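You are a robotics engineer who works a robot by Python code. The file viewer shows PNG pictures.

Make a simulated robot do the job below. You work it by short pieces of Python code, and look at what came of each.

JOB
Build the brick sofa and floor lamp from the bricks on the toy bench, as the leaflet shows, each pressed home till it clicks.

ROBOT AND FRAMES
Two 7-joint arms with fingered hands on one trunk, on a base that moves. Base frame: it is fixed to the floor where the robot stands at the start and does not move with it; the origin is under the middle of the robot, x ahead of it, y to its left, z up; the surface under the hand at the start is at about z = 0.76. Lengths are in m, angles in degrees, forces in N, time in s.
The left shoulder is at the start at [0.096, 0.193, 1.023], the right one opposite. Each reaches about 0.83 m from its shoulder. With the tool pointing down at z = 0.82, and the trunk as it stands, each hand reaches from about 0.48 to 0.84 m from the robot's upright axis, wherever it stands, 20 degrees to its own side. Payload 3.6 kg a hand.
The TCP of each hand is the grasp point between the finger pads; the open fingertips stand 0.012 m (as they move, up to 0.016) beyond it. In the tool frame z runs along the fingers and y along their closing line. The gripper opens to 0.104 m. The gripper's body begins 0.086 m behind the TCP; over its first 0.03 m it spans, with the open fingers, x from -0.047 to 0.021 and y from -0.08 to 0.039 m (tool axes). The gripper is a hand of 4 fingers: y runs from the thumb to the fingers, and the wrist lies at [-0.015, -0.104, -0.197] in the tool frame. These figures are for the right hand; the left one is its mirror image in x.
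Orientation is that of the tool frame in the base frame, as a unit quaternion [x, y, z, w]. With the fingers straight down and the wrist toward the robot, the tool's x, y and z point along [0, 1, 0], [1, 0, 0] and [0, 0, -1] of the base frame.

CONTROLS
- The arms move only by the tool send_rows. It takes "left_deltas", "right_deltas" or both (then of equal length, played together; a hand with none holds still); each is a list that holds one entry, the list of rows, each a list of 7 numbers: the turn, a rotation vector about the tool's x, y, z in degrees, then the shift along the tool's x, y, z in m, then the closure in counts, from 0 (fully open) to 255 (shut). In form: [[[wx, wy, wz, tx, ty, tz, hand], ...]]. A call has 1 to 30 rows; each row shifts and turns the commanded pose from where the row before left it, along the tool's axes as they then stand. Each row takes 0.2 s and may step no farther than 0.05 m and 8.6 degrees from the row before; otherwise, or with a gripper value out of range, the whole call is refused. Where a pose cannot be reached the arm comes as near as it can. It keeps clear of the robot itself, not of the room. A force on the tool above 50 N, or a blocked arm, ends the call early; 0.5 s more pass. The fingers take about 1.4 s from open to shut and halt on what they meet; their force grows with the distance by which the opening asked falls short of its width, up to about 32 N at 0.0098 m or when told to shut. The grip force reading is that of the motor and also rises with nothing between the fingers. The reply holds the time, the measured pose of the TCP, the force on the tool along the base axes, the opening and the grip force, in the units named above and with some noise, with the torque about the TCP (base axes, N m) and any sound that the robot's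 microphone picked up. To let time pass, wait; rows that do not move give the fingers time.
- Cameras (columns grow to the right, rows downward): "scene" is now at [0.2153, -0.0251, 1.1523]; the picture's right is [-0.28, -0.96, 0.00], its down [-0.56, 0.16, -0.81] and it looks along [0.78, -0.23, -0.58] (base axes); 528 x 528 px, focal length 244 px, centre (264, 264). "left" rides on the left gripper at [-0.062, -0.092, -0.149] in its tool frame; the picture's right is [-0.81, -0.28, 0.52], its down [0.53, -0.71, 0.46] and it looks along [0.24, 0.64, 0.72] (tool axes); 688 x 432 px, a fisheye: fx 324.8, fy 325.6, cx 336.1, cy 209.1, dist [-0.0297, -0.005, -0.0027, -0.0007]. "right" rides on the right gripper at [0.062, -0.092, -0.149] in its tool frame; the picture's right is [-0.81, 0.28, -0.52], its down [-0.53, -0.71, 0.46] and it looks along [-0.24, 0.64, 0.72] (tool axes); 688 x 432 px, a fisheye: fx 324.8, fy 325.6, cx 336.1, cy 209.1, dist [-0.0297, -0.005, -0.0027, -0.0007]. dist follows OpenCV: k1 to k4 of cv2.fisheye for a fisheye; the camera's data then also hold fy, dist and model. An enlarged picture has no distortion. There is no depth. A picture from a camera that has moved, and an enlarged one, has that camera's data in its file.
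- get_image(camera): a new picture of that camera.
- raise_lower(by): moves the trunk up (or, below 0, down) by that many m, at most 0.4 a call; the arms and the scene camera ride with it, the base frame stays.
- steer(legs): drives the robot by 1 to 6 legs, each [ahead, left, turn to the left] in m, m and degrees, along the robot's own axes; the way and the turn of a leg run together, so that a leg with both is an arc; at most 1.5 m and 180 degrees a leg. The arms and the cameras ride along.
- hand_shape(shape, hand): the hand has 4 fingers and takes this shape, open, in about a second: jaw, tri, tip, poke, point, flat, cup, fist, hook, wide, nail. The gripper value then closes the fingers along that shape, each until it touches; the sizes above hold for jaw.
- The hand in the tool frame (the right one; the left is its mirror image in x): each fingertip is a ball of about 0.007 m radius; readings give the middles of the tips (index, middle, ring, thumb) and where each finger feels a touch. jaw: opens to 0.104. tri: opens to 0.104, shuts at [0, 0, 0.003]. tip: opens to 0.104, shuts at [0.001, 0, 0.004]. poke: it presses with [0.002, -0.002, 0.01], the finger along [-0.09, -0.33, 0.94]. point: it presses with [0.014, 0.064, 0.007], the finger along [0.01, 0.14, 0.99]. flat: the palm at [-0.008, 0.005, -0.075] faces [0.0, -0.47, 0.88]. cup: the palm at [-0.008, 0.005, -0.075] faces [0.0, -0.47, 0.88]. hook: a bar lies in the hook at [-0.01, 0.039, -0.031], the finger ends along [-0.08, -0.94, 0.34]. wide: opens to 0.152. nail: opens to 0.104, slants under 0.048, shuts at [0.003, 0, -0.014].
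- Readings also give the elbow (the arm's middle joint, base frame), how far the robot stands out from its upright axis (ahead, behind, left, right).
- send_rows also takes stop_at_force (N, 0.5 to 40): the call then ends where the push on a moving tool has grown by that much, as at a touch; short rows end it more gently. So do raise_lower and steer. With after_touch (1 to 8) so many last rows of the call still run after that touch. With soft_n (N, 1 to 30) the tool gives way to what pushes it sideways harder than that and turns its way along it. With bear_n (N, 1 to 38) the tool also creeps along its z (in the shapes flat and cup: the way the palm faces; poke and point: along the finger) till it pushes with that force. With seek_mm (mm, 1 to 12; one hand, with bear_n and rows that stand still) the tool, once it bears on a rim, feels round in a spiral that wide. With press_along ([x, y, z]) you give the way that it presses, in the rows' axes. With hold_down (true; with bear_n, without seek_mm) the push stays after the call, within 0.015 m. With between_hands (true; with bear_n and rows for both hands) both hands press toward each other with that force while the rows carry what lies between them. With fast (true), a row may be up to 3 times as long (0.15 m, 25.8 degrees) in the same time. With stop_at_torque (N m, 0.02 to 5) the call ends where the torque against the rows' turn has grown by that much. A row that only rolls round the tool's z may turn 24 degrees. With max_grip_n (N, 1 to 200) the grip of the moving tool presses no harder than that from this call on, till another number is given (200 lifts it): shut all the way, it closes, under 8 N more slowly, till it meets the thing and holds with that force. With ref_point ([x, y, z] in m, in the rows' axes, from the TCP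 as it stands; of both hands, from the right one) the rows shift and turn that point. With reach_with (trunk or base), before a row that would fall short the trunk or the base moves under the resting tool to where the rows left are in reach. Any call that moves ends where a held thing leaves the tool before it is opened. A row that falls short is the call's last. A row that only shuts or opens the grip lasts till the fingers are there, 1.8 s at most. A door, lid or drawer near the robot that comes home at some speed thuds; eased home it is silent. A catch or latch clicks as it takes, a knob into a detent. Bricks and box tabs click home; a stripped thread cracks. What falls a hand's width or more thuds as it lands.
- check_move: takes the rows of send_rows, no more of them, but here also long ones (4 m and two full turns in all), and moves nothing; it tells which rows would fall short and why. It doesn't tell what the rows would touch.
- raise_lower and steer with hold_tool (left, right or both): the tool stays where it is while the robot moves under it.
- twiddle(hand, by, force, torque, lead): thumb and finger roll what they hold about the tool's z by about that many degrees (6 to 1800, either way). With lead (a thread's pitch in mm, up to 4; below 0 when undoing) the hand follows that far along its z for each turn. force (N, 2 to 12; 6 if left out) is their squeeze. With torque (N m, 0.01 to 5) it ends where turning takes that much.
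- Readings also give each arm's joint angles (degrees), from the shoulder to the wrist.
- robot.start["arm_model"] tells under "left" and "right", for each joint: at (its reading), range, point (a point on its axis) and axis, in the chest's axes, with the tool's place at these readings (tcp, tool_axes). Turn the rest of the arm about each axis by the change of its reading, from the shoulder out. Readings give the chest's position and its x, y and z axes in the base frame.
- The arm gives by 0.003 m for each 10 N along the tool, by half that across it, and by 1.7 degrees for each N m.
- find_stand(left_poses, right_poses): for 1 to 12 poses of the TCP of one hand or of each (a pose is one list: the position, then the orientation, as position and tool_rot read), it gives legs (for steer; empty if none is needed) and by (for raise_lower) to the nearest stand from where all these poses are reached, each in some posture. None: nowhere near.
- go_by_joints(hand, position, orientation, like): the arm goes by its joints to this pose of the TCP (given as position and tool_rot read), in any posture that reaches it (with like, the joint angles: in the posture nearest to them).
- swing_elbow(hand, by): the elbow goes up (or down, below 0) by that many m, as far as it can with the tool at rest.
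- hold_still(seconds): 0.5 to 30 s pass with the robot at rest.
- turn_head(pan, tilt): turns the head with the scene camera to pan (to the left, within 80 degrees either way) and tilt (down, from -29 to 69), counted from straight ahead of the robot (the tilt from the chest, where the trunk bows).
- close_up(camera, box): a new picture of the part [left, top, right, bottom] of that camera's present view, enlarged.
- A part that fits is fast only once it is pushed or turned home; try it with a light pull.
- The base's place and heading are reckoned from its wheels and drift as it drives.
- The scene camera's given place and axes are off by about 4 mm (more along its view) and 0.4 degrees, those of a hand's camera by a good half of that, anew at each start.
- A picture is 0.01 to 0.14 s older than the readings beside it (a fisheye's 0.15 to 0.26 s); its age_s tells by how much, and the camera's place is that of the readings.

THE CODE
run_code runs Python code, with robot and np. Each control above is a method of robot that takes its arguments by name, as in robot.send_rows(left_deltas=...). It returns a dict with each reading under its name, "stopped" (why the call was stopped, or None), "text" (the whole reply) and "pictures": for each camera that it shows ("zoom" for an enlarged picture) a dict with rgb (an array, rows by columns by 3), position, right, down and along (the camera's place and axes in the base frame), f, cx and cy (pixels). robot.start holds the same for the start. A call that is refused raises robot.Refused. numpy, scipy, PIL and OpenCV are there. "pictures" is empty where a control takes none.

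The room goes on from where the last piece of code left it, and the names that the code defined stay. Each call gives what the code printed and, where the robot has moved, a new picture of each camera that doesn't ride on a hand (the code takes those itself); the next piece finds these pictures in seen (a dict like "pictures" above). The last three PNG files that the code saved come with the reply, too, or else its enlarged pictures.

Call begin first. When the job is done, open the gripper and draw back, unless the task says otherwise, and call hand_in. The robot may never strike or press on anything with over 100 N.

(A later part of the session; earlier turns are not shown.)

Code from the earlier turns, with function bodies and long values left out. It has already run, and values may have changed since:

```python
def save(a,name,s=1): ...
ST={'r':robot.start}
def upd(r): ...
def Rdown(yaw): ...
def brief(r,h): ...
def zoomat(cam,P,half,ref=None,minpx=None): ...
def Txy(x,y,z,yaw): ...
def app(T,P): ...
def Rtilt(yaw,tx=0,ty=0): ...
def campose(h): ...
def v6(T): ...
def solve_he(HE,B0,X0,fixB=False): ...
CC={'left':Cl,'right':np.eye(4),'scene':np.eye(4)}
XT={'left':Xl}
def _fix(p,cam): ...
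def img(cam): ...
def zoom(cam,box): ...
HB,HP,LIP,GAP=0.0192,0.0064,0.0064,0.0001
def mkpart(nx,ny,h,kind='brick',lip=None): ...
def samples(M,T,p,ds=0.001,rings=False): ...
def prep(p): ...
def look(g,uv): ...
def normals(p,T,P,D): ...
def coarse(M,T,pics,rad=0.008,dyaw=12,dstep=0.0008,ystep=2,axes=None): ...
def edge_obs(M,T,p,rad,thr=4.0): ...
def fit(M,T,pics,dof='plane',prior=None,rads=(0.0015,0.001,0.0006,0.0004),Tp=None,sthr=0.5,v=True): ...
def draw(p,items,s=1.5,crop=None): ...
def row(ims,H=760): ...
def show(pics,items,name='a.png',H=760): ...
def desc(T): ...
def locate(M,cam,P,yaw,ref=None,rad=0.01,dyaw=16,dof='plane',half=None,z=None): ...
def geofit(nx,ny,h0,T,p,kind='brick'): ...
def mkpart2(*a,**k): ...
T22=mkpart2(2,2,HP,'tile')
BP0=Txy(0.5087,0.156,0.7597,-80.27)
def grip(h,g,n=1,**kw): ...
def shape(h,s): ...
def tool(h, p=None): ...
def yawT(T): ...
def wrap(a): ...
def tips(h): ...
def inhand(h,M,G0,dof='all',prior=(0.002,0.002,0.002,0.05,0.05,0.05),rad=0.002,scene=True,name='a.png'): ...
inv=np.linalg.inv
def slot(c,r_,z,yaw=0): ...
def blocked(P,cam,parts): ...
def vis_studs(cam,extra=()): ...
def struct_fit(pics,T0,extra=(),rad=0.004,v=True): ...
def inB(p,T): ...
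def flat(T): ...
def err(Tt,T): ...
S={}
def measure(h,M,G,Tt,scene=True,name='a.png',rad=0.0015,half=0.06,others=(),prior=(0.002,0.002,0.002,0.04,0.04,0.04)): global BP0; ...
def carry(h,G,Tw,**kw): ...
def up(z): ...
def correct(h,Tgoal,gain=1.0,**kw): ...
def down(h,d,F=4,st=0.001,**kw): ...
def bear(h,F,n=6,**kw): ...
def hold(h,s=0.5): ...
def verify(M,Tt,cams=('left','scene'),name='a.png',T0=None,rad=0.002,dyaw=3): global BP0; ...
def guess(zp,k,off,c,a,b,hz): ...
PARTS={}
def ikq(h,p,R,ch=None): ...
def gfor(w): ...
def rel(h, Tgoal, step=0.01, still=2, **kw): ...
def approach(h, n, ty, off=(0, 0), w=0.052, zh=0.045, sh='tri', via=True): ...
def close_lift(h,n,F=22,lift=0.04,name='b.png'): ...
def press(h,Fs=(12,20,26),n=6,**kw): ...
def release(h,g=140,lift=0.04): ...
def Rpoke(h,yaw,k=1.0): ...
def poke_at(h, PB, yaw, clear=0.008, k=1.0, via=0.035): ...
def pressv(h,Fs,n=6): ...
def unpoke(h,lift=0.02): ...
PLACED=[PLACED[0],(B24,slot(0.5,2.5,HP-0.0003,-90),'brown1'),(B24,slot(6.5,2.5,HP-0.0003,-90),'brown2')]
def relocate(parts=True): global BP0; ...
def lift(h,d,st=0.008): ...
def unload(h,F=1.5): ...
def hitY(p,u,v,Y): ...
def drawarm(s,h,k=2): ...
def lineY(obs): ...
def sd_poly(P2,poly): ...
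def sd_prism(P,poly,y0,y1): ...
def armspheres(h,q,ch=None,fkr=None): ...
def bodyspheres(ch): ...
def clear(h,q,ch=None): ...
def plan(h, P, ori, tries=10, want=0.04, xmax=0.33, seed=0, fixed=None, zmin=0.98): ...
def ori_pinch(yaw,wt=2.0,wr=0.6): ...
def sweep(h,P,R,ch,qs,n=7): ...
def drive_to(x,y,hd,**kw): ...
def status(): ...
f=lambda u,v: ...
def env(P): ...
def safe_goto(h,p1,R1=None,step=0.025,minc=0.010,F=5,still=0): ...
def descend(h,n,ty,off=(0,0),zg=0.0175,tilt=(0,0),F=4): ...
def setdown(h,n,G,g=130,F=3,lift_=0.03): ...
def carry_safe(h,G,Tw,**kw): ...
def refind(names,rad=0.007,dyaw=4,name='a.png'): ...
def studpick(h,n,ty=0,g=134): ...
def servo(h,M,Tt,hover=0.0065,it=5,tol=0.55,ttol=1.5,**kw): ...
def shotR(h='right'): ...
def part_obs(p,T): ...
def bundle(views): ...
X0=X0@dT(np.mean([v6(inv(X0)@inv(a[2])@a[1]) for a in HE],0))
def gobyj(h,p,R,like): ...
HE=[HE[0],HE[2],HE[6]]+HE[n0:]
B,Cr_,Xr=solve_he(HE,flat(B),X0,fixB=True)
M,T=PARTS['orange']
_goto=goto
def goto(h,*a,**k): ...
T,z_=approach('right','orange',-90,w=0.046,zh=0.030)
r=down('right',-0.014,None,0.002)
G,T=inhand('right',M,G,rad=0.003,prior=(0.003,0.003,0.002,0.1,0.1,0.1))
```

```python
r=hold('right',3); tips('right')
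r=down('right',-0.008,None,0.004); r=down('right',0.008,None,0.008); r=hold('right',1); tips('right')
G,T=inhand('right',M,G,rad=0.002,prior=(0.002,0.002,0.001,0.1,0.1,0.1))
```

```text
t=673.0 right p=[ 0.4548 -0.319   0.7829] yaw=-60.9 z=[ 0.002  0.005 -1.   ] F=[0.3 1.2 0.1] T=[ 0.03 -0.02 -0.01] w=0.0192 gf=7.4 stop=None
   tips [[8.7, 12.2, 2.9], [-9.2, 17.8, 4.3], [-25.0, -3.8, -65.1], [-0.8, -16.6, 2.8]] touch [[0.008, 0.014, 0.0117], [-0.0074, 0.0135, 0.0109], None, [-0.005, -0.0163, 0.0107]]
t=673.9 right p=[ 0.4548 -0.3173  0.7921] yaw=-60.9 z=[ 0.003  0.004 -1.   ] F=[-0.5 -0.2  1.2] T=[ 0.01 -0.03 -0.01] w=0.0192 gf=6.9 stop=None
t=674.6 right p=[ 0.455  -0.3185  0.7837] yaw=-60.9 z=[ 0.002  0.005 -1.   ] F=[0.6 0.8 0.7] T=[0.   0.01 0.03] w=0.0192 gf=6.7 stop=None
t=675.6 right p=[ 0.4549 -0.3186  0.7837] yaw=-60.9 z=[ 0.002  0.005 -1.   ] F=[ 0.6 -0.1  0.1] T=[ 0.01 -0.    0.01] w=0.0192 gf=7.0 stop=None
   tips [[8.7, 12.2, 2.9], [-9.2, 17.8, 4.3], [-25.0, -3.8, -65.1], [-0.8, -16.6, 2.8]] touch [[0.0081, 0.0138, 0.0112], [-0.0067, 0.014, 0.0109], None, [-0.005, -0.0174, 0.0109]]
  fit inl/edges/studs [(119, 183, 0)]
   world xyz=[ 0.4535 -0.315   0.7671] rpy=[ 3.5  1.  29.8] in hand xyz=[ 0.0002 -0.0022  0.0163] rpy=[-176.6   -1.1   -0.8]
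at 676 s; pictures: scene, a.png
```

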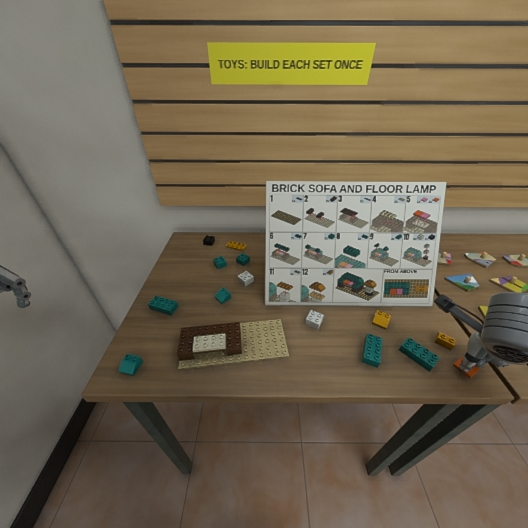

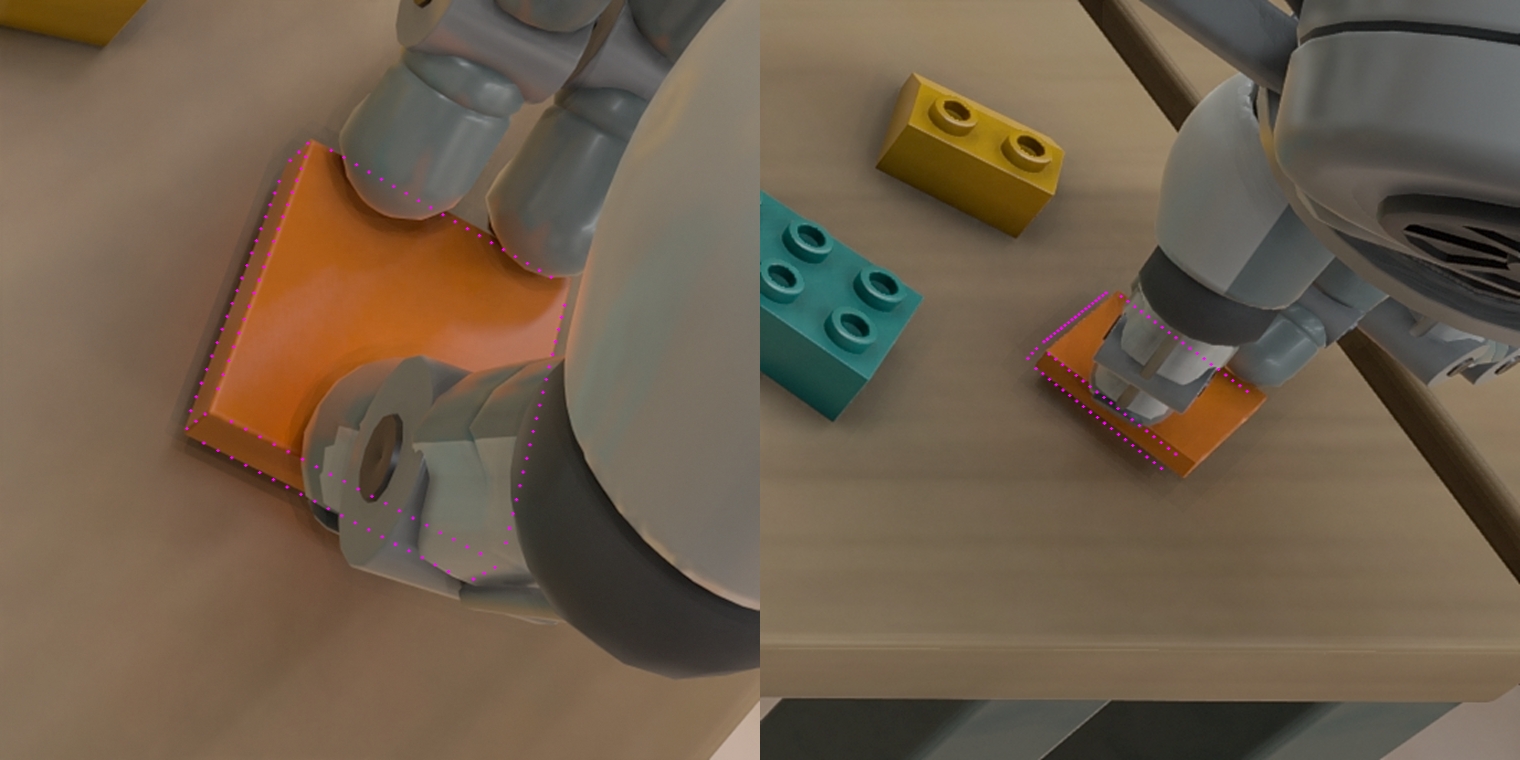

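```python
M=T22; Z3=0.0321+HP; Tt=slot(2.5,1.5,Z3,90)
r=goto('left',[0.53,0.39,0.86],Rtilt(-95,-10,0))
r=down('right',-0.036,None,0.005)
r=carry('right',G,Txy(0.50,-0.15,0.805,70),step=0.015,ang=3)
r=carry('right',G,Txy(0.50,0.05,0.825,95),step=0.015,ang=3)
r=carry('right',G,BP0@Tt@up(0.025),step=0.012,ang=3); tips('right')
r=carry('right',G,BP0@Tt@up(0.014),step=0.006,ang=3,still=2)
save(img('left')['rgb'],'l.png',1.3)
G,T=measure('right',M,G,Tt,scene=False,others=['left'],prior=(0.002,0.002,0.002,0.05,0.05,0.05))
```

```text
t=677.9 left p=[0.5276 0.3916 0.8622] yaw=-95.0 z=[-0.013 -0.172 -0.985] F=[-0.6  0.4 -1.3] T=[ 0.   -0.01 -0.01] w=0.0494 gf=0.0 stop=None
t=679.8 right p=[ 0.4538 -0.3184  0.8177] yaw=-60.9 z=[ 0.003  0.004 -1.   ] F=[-0.4  0.6 -0.4] T=[ 0.01 -0.03 -0.02] w=0.0192 gf=6.9 stop=None
t=683.0 right p=[ 0.5031 -0.1518  0.8228] yaw=-21.1 z=[ 0.061 -0.002 -0.998] F=[0.  0.2 0.2] T=[0.   0.01 0.  ] w=0.0191 gf=7.5 stop=None
t=686.2 right p=[0.5004 0.0507 0.8411] yaw=4.2 z=[ 0.055  0.023 -0.998] F=[ 0.1 -1.1  1.1] T=[-0.    0.01  0.  ] w=0.0191 gf=6.5 stop=None
t=692.2 right p=[0.4866 0.1971 0.84  ] yaw=-77.3 z=[ 0.035 -0.053 -0.998] F=[0.5 0.5 0.7] T=[ 0.02 -0.04  0.01] w=0.0191 gf=6.7 stop=None
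   > right hand out of reach, approached as far as the arm can: row 29 (row 29: joint 2, 6 at its end (1 is at the shoulder); short by 0.005 m and 3.0 degrees)
Traceback (most recent call last):
  File "code100", line 7, in <module>
    r=carry('right',G,BP0@Tt@up(0.025),step=0.012,ang=3); tips('right')
  File "code29", line 65, in carry
    Tg=Tw@inv(G); return goto(h,Tg[:3,3],Rot.from_matrix(Tg[:3,:3]),**kw)
                         ~~~~^^^^^^^^^^^^^^^^^^^^^^^^^^^^^^^^^^^^^^^^^^^^
  File "code97", line 7, in goto
    raise RuntimeError('out of reach')
RuntimeError: out of reach
at 692 s; pictures: scene
```

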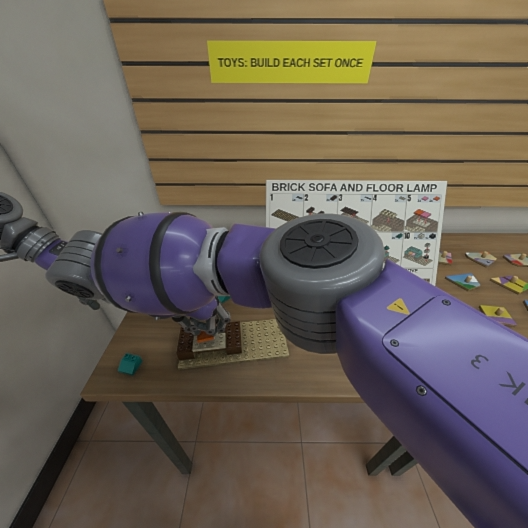

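```python
Tt=slot(2.5,1.5,Z3,180); tips('right')
r=carry('right',G,BP0@Tt@up(0.026),step=0.012,ang=3); tips('right'); print(r['right_joint angles'])
r=carry('right',G,BP0@Tt@up(0.014),step=0.006,ang=3,still=2)
save(img('left')['rgb'],'l.png',1.3)
G,T=measure('right',M,G,Tt,scene=False,others=['left'],prior=(0.002,0.002,0.002,0.05,0.05,0.05))
```

```text
tips [[8.7, 12.2, 2.9], [-9.2, 17.8, 4.3], [-25.0, -3.8, -65.1], [-0.8, -16.6, 2.8]] touch [None, [-0.0062, 0.015, 0.0113], None, [-0.0047, -0.0167, 0.0104]]
t=698.2 right p=[0.4902 0.2082 0.8397] yaw=6.6 z=[ 0.058  0.027 -0.998] F=[ 0.2 -0.6  0. ] T=[ 0.01 -0.02  0.  ] w=0.0191 gf=6.7 stop=None
   tips [[8.7, 12.2, 2.9], [-9.2, 17.8, 4.3], [-25.0, -3.8, -65.1], [-0.8, -16.6, 2.8]] touch [None, [-0.0063, 0.0146, 0.0108], None, [-0.0047, -0.0172, 0.0109]]
[120.7, 4.4, -100.5, 103.3, -135.4, 83.4, -80.7]
t=699.2 right p=[0.4876 0.209  0.8288] yaw=6.5 z=[ 0.05   0.029 -0.998] F=[ 0.2 -0.  -0.3] T=[0.04 0.02 0.02] w=0.0191 gf=7.4 stop=None
   struct[right] studs 38/38 med 0.04 xyz=[0.5095 0.1492 0.7599] rpy=[ -0.4   0.1 -82.2]
   struct[left] studs 58/58 med 0.08 xyz=[0.5124 0.1489 0.7612] rpy=[  0.    0.1 -82.5]
  fit inl/edges/studs [(96, 183, 0), (85, 151, 0)]
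   ERR mm/deg [ 1.39  0.07 12.74  1.24 -2.51 -0.93]  in hand xyz=[ 0.     -0.0013  0.0169] rpy=[-177.9   -3.6   -0.5]
at 699 s; pictures: scene, l.png, a.png
```

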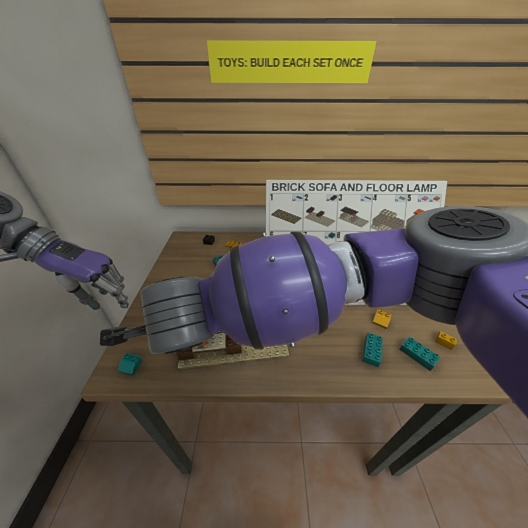

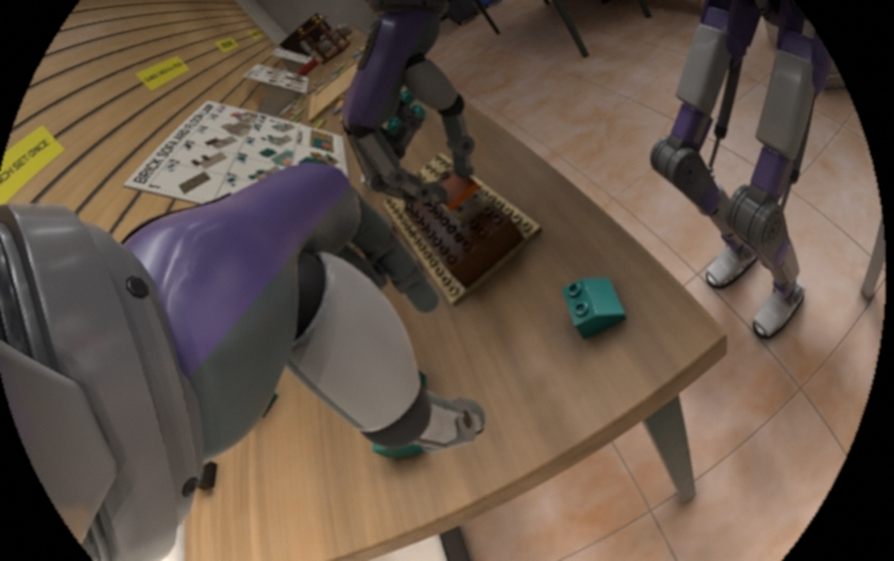

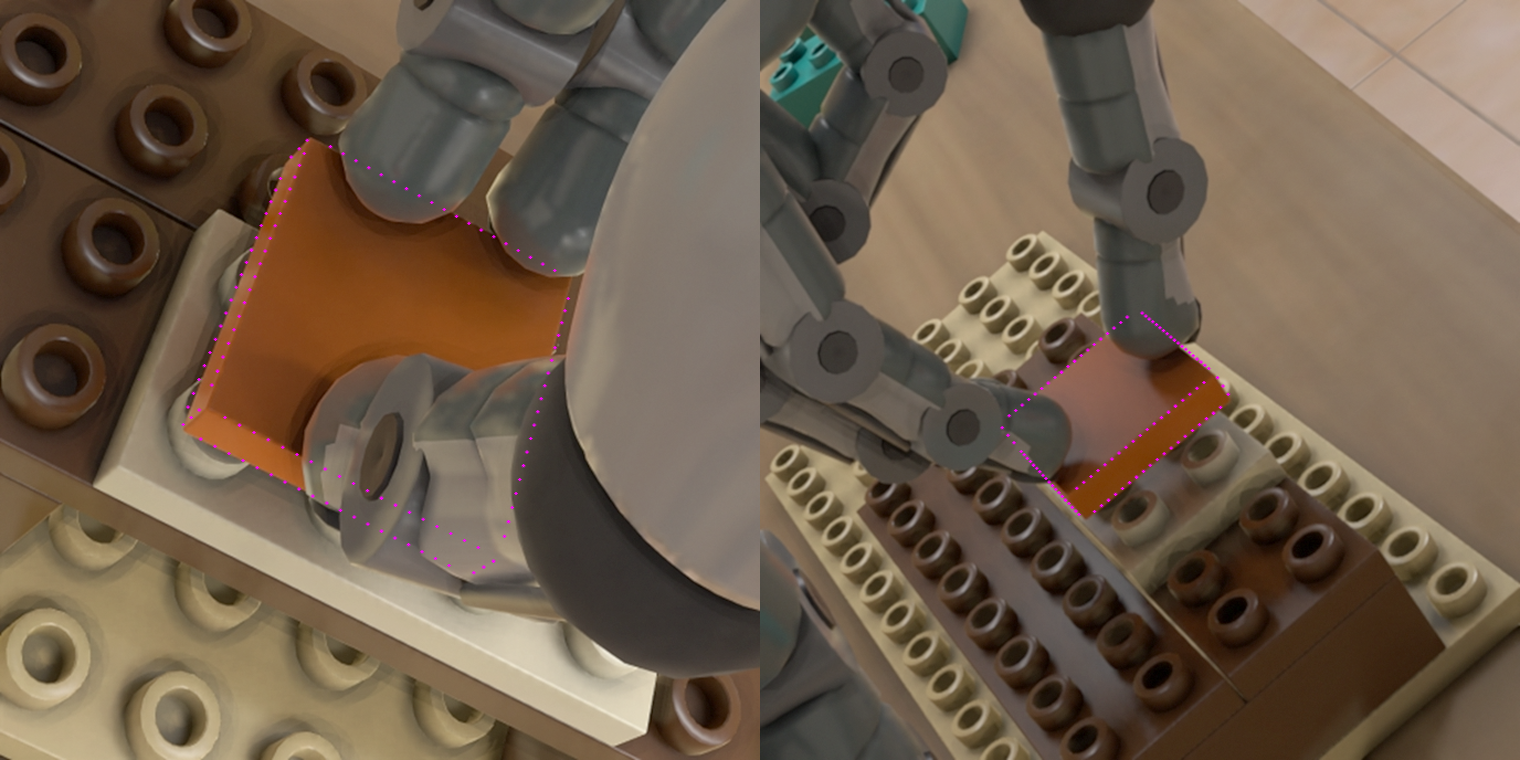

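```python
KW=dict(scene=False,others=['left'],prior=(0.002,0.002,0.002,0.04,0.04,0.05))
ok=servo('right',M,Tt,name='b.png',ttol=2.2,**KW); print(ok)
if ok:
    r=down('right',0.009,2.5); tips('right')
    G,T=measure('right',M,S['G'],Tt,**KW)
```

```text
struct[right] studs 39/39 med 0.05 xyz=[0.5119 0.148  0.7613] rpy=[  0.1   0.1 -82.3]
   struct[left] studs 61/61 med 0.06 xyz=[0.5124 0.1491 0.7611] rpy=[ -0.    0.1 -82.5]
  fit inl/edges/studs [(96, 183, 0), (74, 151, 0)]
   ERR mm/deg [ 0.57  0.27  7.53 -0.55 -0.52  0.59]  in hand xyz=[ 0.     -0.0012  0.0169] rpy=[-177.6   -3.6   -1. ]
   struct[right] studs 40/40 med 0.05 xyz=[0.5122 0.148  0.7608] rpy=[  0.2  -0.  -82.3]
   struct[left] studs 60/61 med 0.07 xyz=[0.5125 0.149  0.7611] rpy=[ -0.    0.1 -82.5]
  fit inl/edges/studs [(101, 183, 0), (93, 151, 0)]
   ERR mm/deg [-0.08 -0.64  6.55  0.24 -0.14  0.15]  in hand xyz=[-0.     -0.0012  0.0168] rpy=[-177.8   -3.7   -1. ]
   struct[right] studs 38/39 med 0.04 xyz=[0.5121 0.1484 0.7606] rpy=[  0.1  -0.  -82.3]
   struct[left] studs 60/60 med 0.06 xyz=[0.5125 0.1487 0.761 ] rpy=[ -0.    0.1 -82.5]
  fit inl/edges/studs [(92, 183, 0), (72, 151, 0)]
   ERR mm/deg [ 0.15  0.39  6.61  0.08 -0.09  0.06]  in hand xyz=[ 0.     -0.0013  0.0168] rpy=[-177.7   -3.6   -1. ]
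True
t=703.2 right p=[0.4883 0.2072 0.8188] yaw=7.0 z=[ 0.033  0.069 -0.997] F=[-1.  -0.   0.9] T=[-0.02  0.01 -0.05] w=0.0122 gf=5.9 stop=stopped in row 6 (right hand): the force on the tool changed by as much as was asked; the commanded pose now lies on the row's line, as far along as the tool got
   > stopped in row 6 (right hand): the force on the tool changed by as much as was asked; the commanded pose now lies on the row's line, as far along as the tool got
   tips [[8.4, 10.5, 2.8], [-8.4, 10.1, 2.1], [-25.0, -3.8, -65.1], [0.1, -10.6, 2.6]] touch [[0.004, 0.0109, 0.0116], None, None, [-0.0052, -0.0109, 0.0096]]
   struct[right] studs 40/40 med 0.05 xyz=[0.5171 0.1484 0.7599] rpy=[  0.1   0.1 -83.4]
   struct[left] studs 55/56 med 0.10 xyz=[0.5166 0.148  0.7609] rpy=[ -0.    0.1 -83.7]
  fit inl/edges/studs [(96, 183, 0), (57, 151, 0)]
   ERR mm/deg [-1.01 -5.53  4.2  -1.31 -1.81 -0.94]  in hand xyz=[ 0.0008 -0.0015  0.0156] rpy=[-176.4   -5.5    1.1]
at 703 s; pictures: scene, b.png, a.png
```

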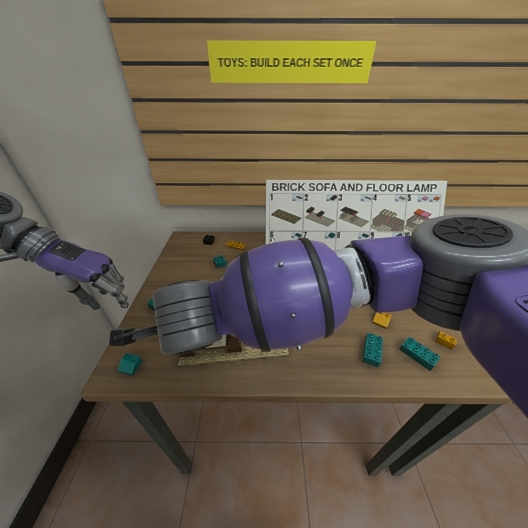

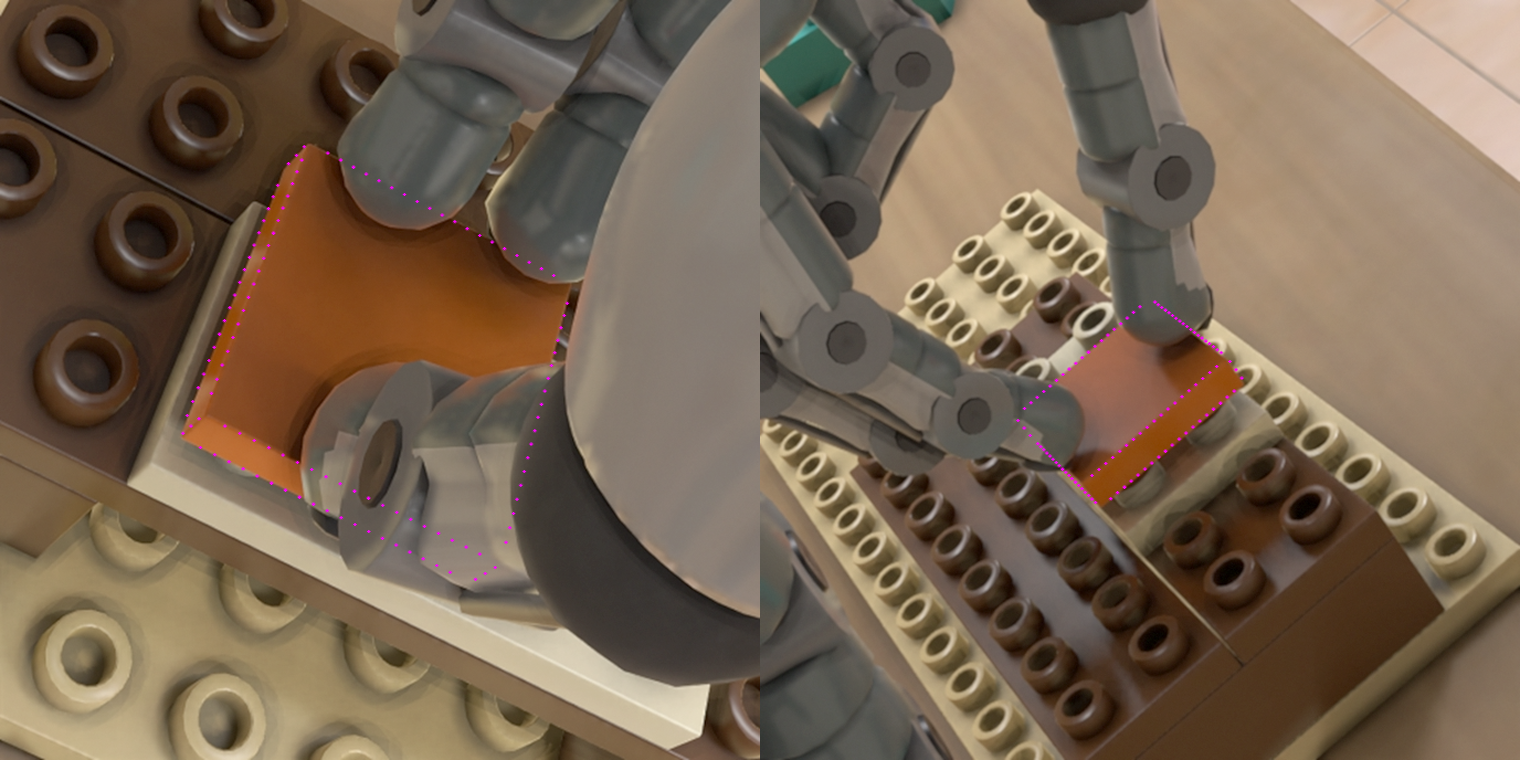

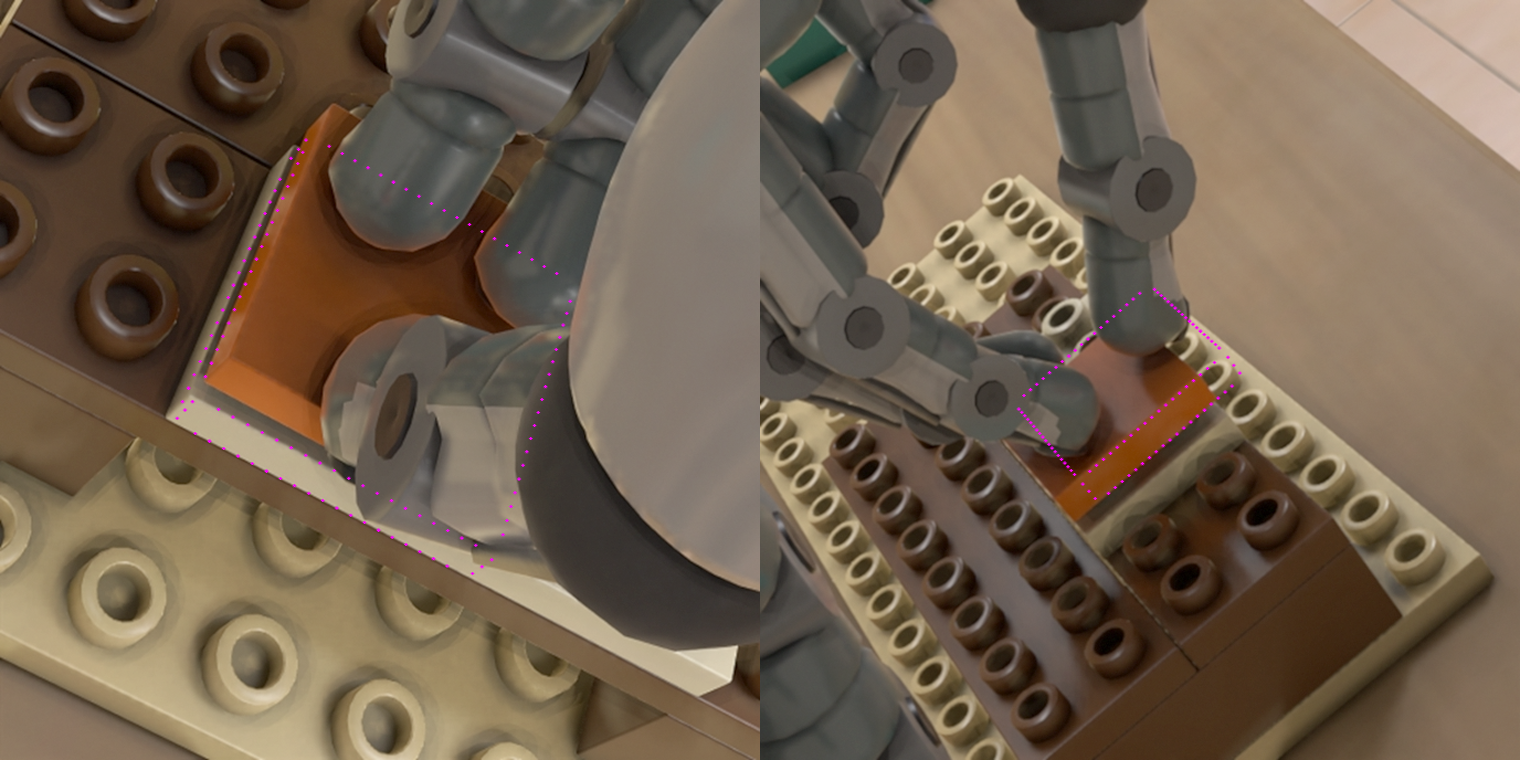

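```python
T=verify(M,Tt,cams=('right','left'),T0=Tt@up(0.0033),name='a.png')
```

```text
struct[right] studs 44/44 med 0.04 xyz=[0.5171 0.1484 0.7599] rpy=[  0.1   0.1 -83.4]
   struct[left] studs 63/63 med 0.09 xyz=[0.5166 0.1484 0.7611] rpy=[ -0.    0.1 -83.7]
  fit inl/edges/studs [(94, 183, 0), (66, 151, 0)]
   VERIFY [-0.43 -0.5   3.68 -1.67 -1.2  -1.83]
at 703 s; pictures: a.png
```

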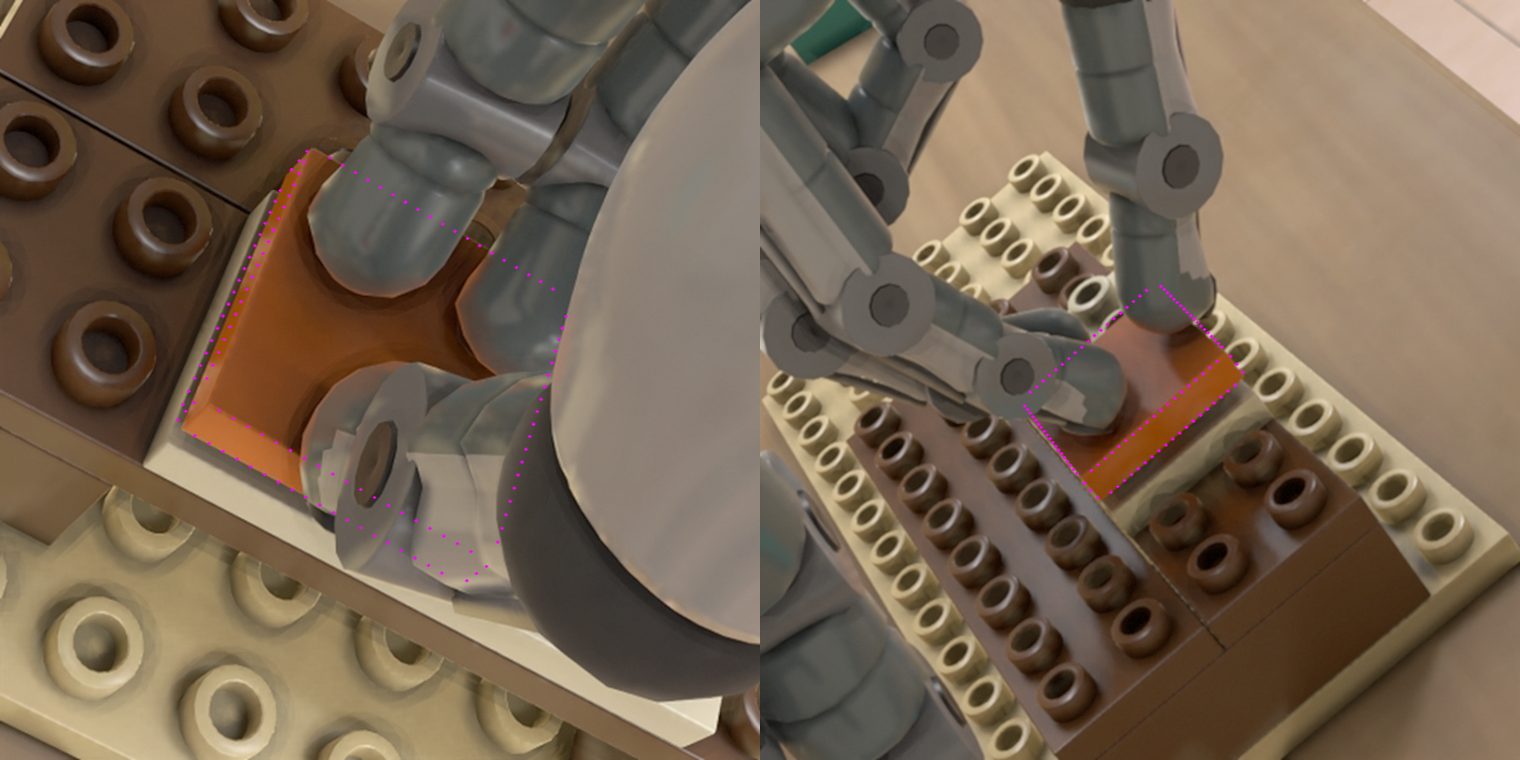

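```python
ok=pressv('right',(5,10,14,18)); tips('right'); print(ok)
T=verify(M,Tt,cams=('right','left'),T0=Tt@up(0.0 if ok else 0.002),name='a.png')
```

```text
t=704.9 right p=[0.4881 0.2089 0.8184] yaw=6.8 z=[ 0.033  0.068 -0.997] F=[-0.2  0.4  4.3] T=[-0.   -0.02  0.  ] w=0.0121 gf=5.3 stop=None
t=706.5 right p=[0.489  0.2093 0.8166] yaw=6.8 z=[ 0.035  0.072 -0.997] F=[-0.6 -1.   8.7] T=[ 0.01 -0.05 -0.02] w=0.0099 gf=0.4 stop=None
t=708.1 right p=[0.4893 0.2098 0.8145] yaw=6.8 z=[ 0.038  0.073 -0.997] F=[-0.6 -0.8 13.2] T=[-0.09 -0.05  0.04] w=0.0112 gf=3.3 stop=None
   > heard: click
   tips [[8.0, 8.3, 3.2], [-9.0, 9.4, 2.0], [-25.2, -7.5, -57.1], [0.2, -10.6, 1.3]] touch [[0.0045, 0.0101, 0.0116], [-0.013, 0.0062, 0.0096], None, [-0.0004, -0.0117, 0.0101]]
True
   struct[right] studs 44/44 med 0.05 xyz=[0.5178 0.1482 0.7601] rpy=[  0.3   0.  -83.6]
   struct[left] studs 65/65 med 0.09 xyz=[0.5152 0.1485 0.7606] rpy=[ -0.1   0.  -84. ]
  fit inl/edges/studs [(96, 183, 0), (58, 151, 0)]
   VERIFY [ 0.01  0.24 -0.66 -0.27  0.5  -0.35]
at 708 s; pictures: scene, a.png
```

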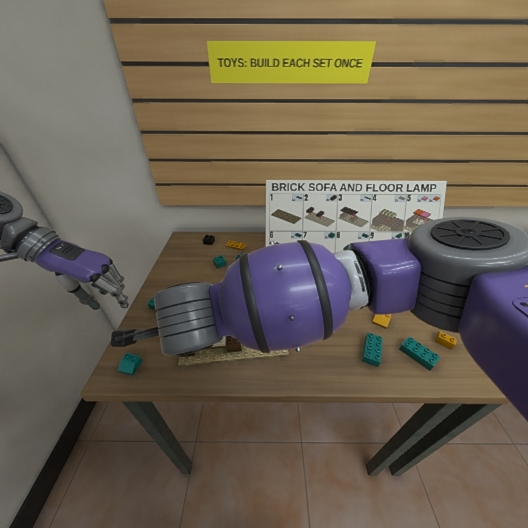

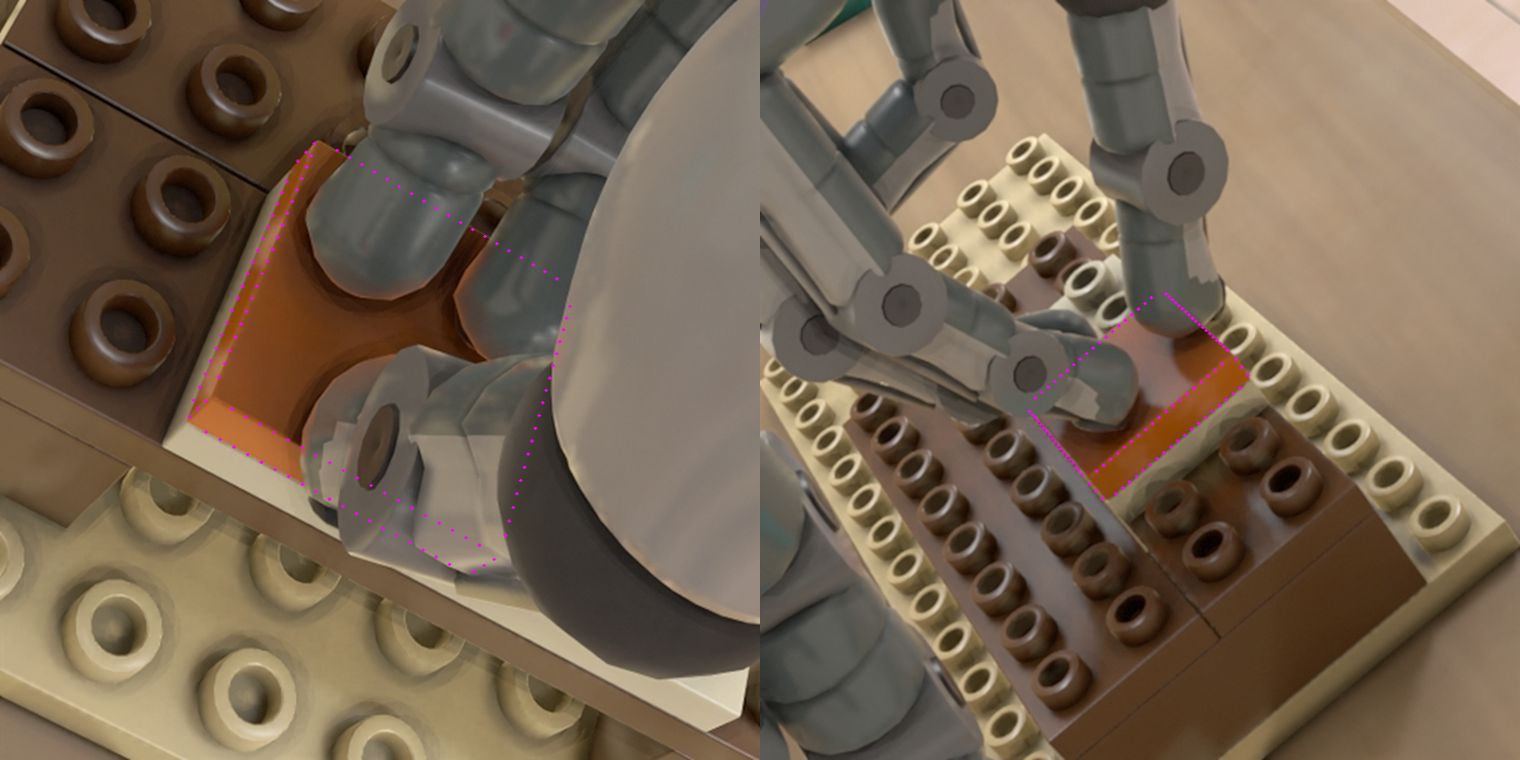

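```python
unload('right'); r=grip('right',212,2); r=down('right',-0.008,None,0.002); r=lift('right',0.04)
T=verify(M,Tt,cams=('right','left'),name='a.png')
PLACED.append((T22,Tt,'orange')); PARTS.pop('orange')
r=goto('left',[0.43,0.45,1.0],Rdown(-40))
r=goto('right',[0.47,-0.15,0.95],Rdown(0))
r=upd(robot.turn_head(pan=-80,tilt=35)); a=img('scene'); r=upd(robot.turn_head(pan=-15,tilt=38))
save(row([a['rgb'],img('right')['rgb']],650),'b.png')
```

```text
t=709.8 right p=[0.4878 0.2093 0.8168] yaw=6.8 z=[ 0.03   0.068 -0.997] F=[-1.2 -0.5  3. ] T=[-0.   -0.02 -0.02] w=0.0108 gf=0.1 stop=stopped in row 5 (right hand): the held thing left the tool; the commanded pose is now the measured one
   > stopped in row 5 (right hand): the held thing left the tool; the commanded pose is now the measured one
t=711.7 right p=[0.4878 0.2089 0.8232] yaw=7.0 z=[ 0.027  0.07  -0.997] F=[0.1 0.  0.5] T=[-0.   -0.01  0.01] w=0.0182 gf=0.0 stop=None
t=713.1 right p=[0.4878 0.2092 0.864 ] yaw=7.0 z=[ 0.027  0.07  -0.997] F=[-0.5 -0.1 -0.7] T=[ 0.01 -0.    0.03] w=0.0182 gf=0.0 stop=None
   struct[right] studs 43/44 med 0.06 xyz=[0.5172 0.1486 0.7658] rpy=[  0.1   0.1 -83.5]
   struct[left] studs 87/87 med 0.11 xyz=[0.5164 0.1483 0.7609] rpy=[  0.1   0.1 -83.9]
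  fit inl/edges/studs [(154, 183, 0), (118, 151, 0)]
   VERIFY [-0.05  0.1  -0.27 -0.46  0.07 -0.02]
t=715.0 left p=[0.4305 0.4512 1.0005] yaw=-39.6 z=[ 0.002  0.001 -1.   ] F=[-1.3  0.4 -0.3] T=[-0.01 -0.02  0.01] w=0.0494 gf=0.1 stop=None
t=717.4 right p=[ 0.4706 -0.1502  0.9501] yaw=0.3 z=[ 0.003  0.001 -1.   ] F=[-0.1  0.   0.1] T=[-0.01  0.02  0.01] w=0.0182 gf=0.1 stop=None
at 721 s; pictures: scene, a.png, b.png
```

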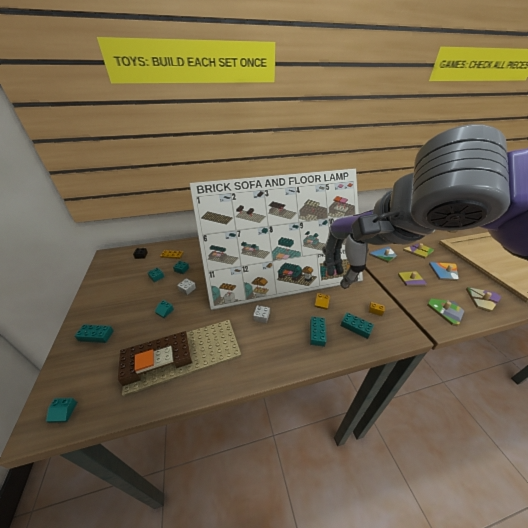

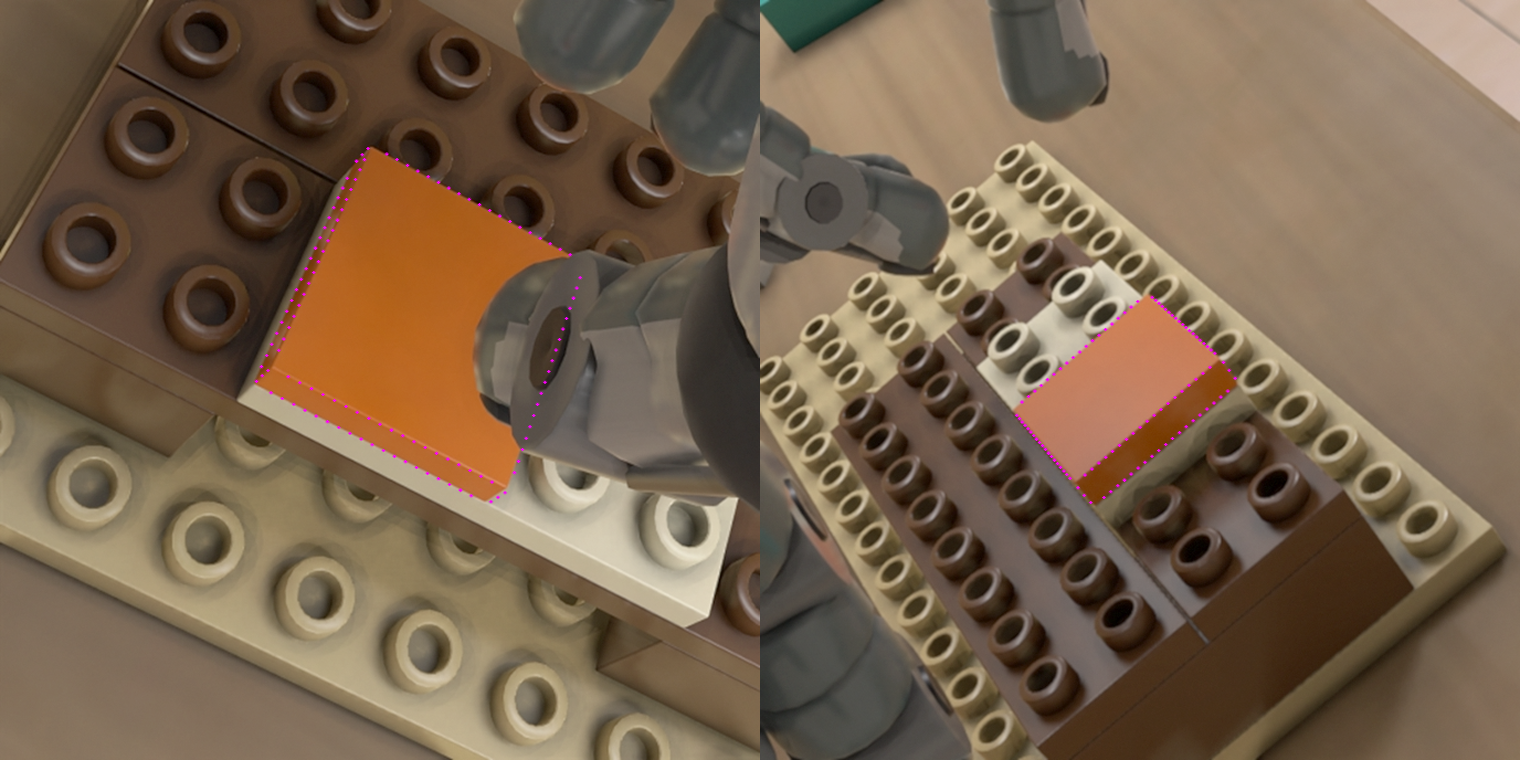

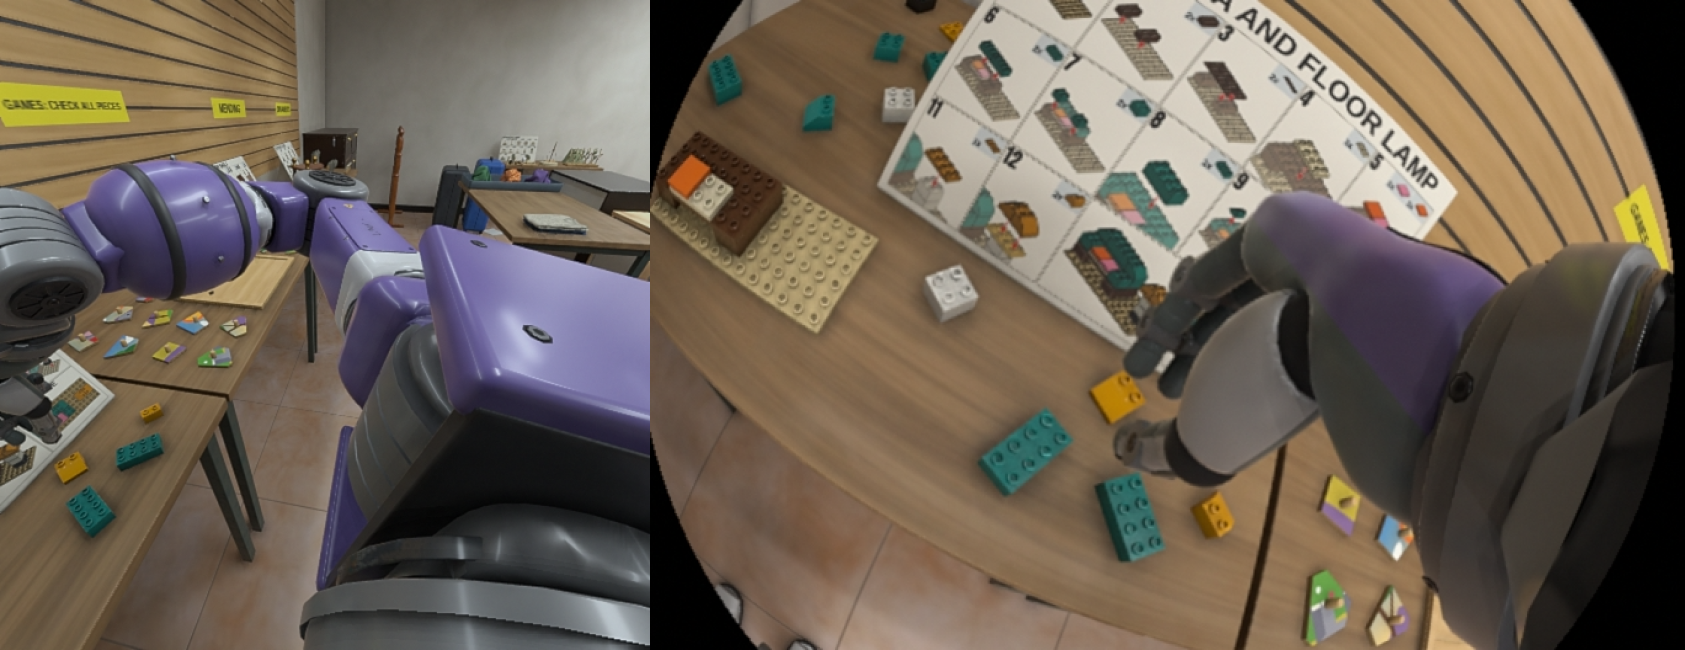

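```python
import inspect, time
p=img('scene'); save(p['rgb'],'a.png',1.8)
z_=zoomat('scene',app(BP0,[0,0,0.01]),0.13,p); save(z_['rgb'],'b.png',1.5)
print(ST['r']['text'])
```

```text
clock: 721.0
left_position: [0.7544, 0.2944, 1.0002]
left_tool_rot: [0.977, 0.212, 0.0, 0.0]
left_contact_force: [-0.3, 0.0, 0.0]
left_wrist_torque: [-0.03, 0.02, -0.03]
left_grip_width: 0.0494
left_grasp_force: 0.0
left_shape: tip
left_fingertips: [[-0.0001, 0.0317, 0.0048], [0.0083, -0.0028, -0.047], [0.0255, -0.0069, -0.0558], [0.0001, -0.0325, 0.0034]]
left_joint angles: [113.9, 93.6, -62.7, 110.3, 110.8, -72.6, -22.0]
left_elbow: [0.5049, 0.5628, 1.1108]
right_position: [0.5329, -0.2654, 0.9498]
right_tool_rot: [0.844, 0.536, -0.001, 0.0]
right_contact_force: [-0.4, 0.0, 0.3]
right_wrist_torque: [0.01, 0.01, 0.01]
right_grip_width: 0.0182
right_grasp_force: 0.0
right_shape: tri
right_fingertips: [[0.0093, 0.0164, 0.0039], [-0.0092, 0.0159, 0.0043], [-0.0249, -0.0071, -0.0542], [-0.0006, -0.0166, 0.0027]]
right_joint angles: [134.7, 72.4, -92.1, 133.0, -113.8, 76.4, -116.8]
right_elbow: [0.1809, -0.3767, 1.1216]
trunk travel left (down, up): [-0.329, 0.207]
robot x, y, heading: [0.2087, 0.1432, -25.4]
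stands out: [0.526, 0.279, 0.575, 0.545]
chest position: [0.2641, 0.1156, 1.1067]
chest axes: [[0.7586, -0.3616, -0.542], [0.4302, 0.9027, 0.0], [0.4893, -0.2332, 0.8404]]
head pan, tilt: [-15.2, 38.0]
at 721 s; pictures: a.png, b.png
```

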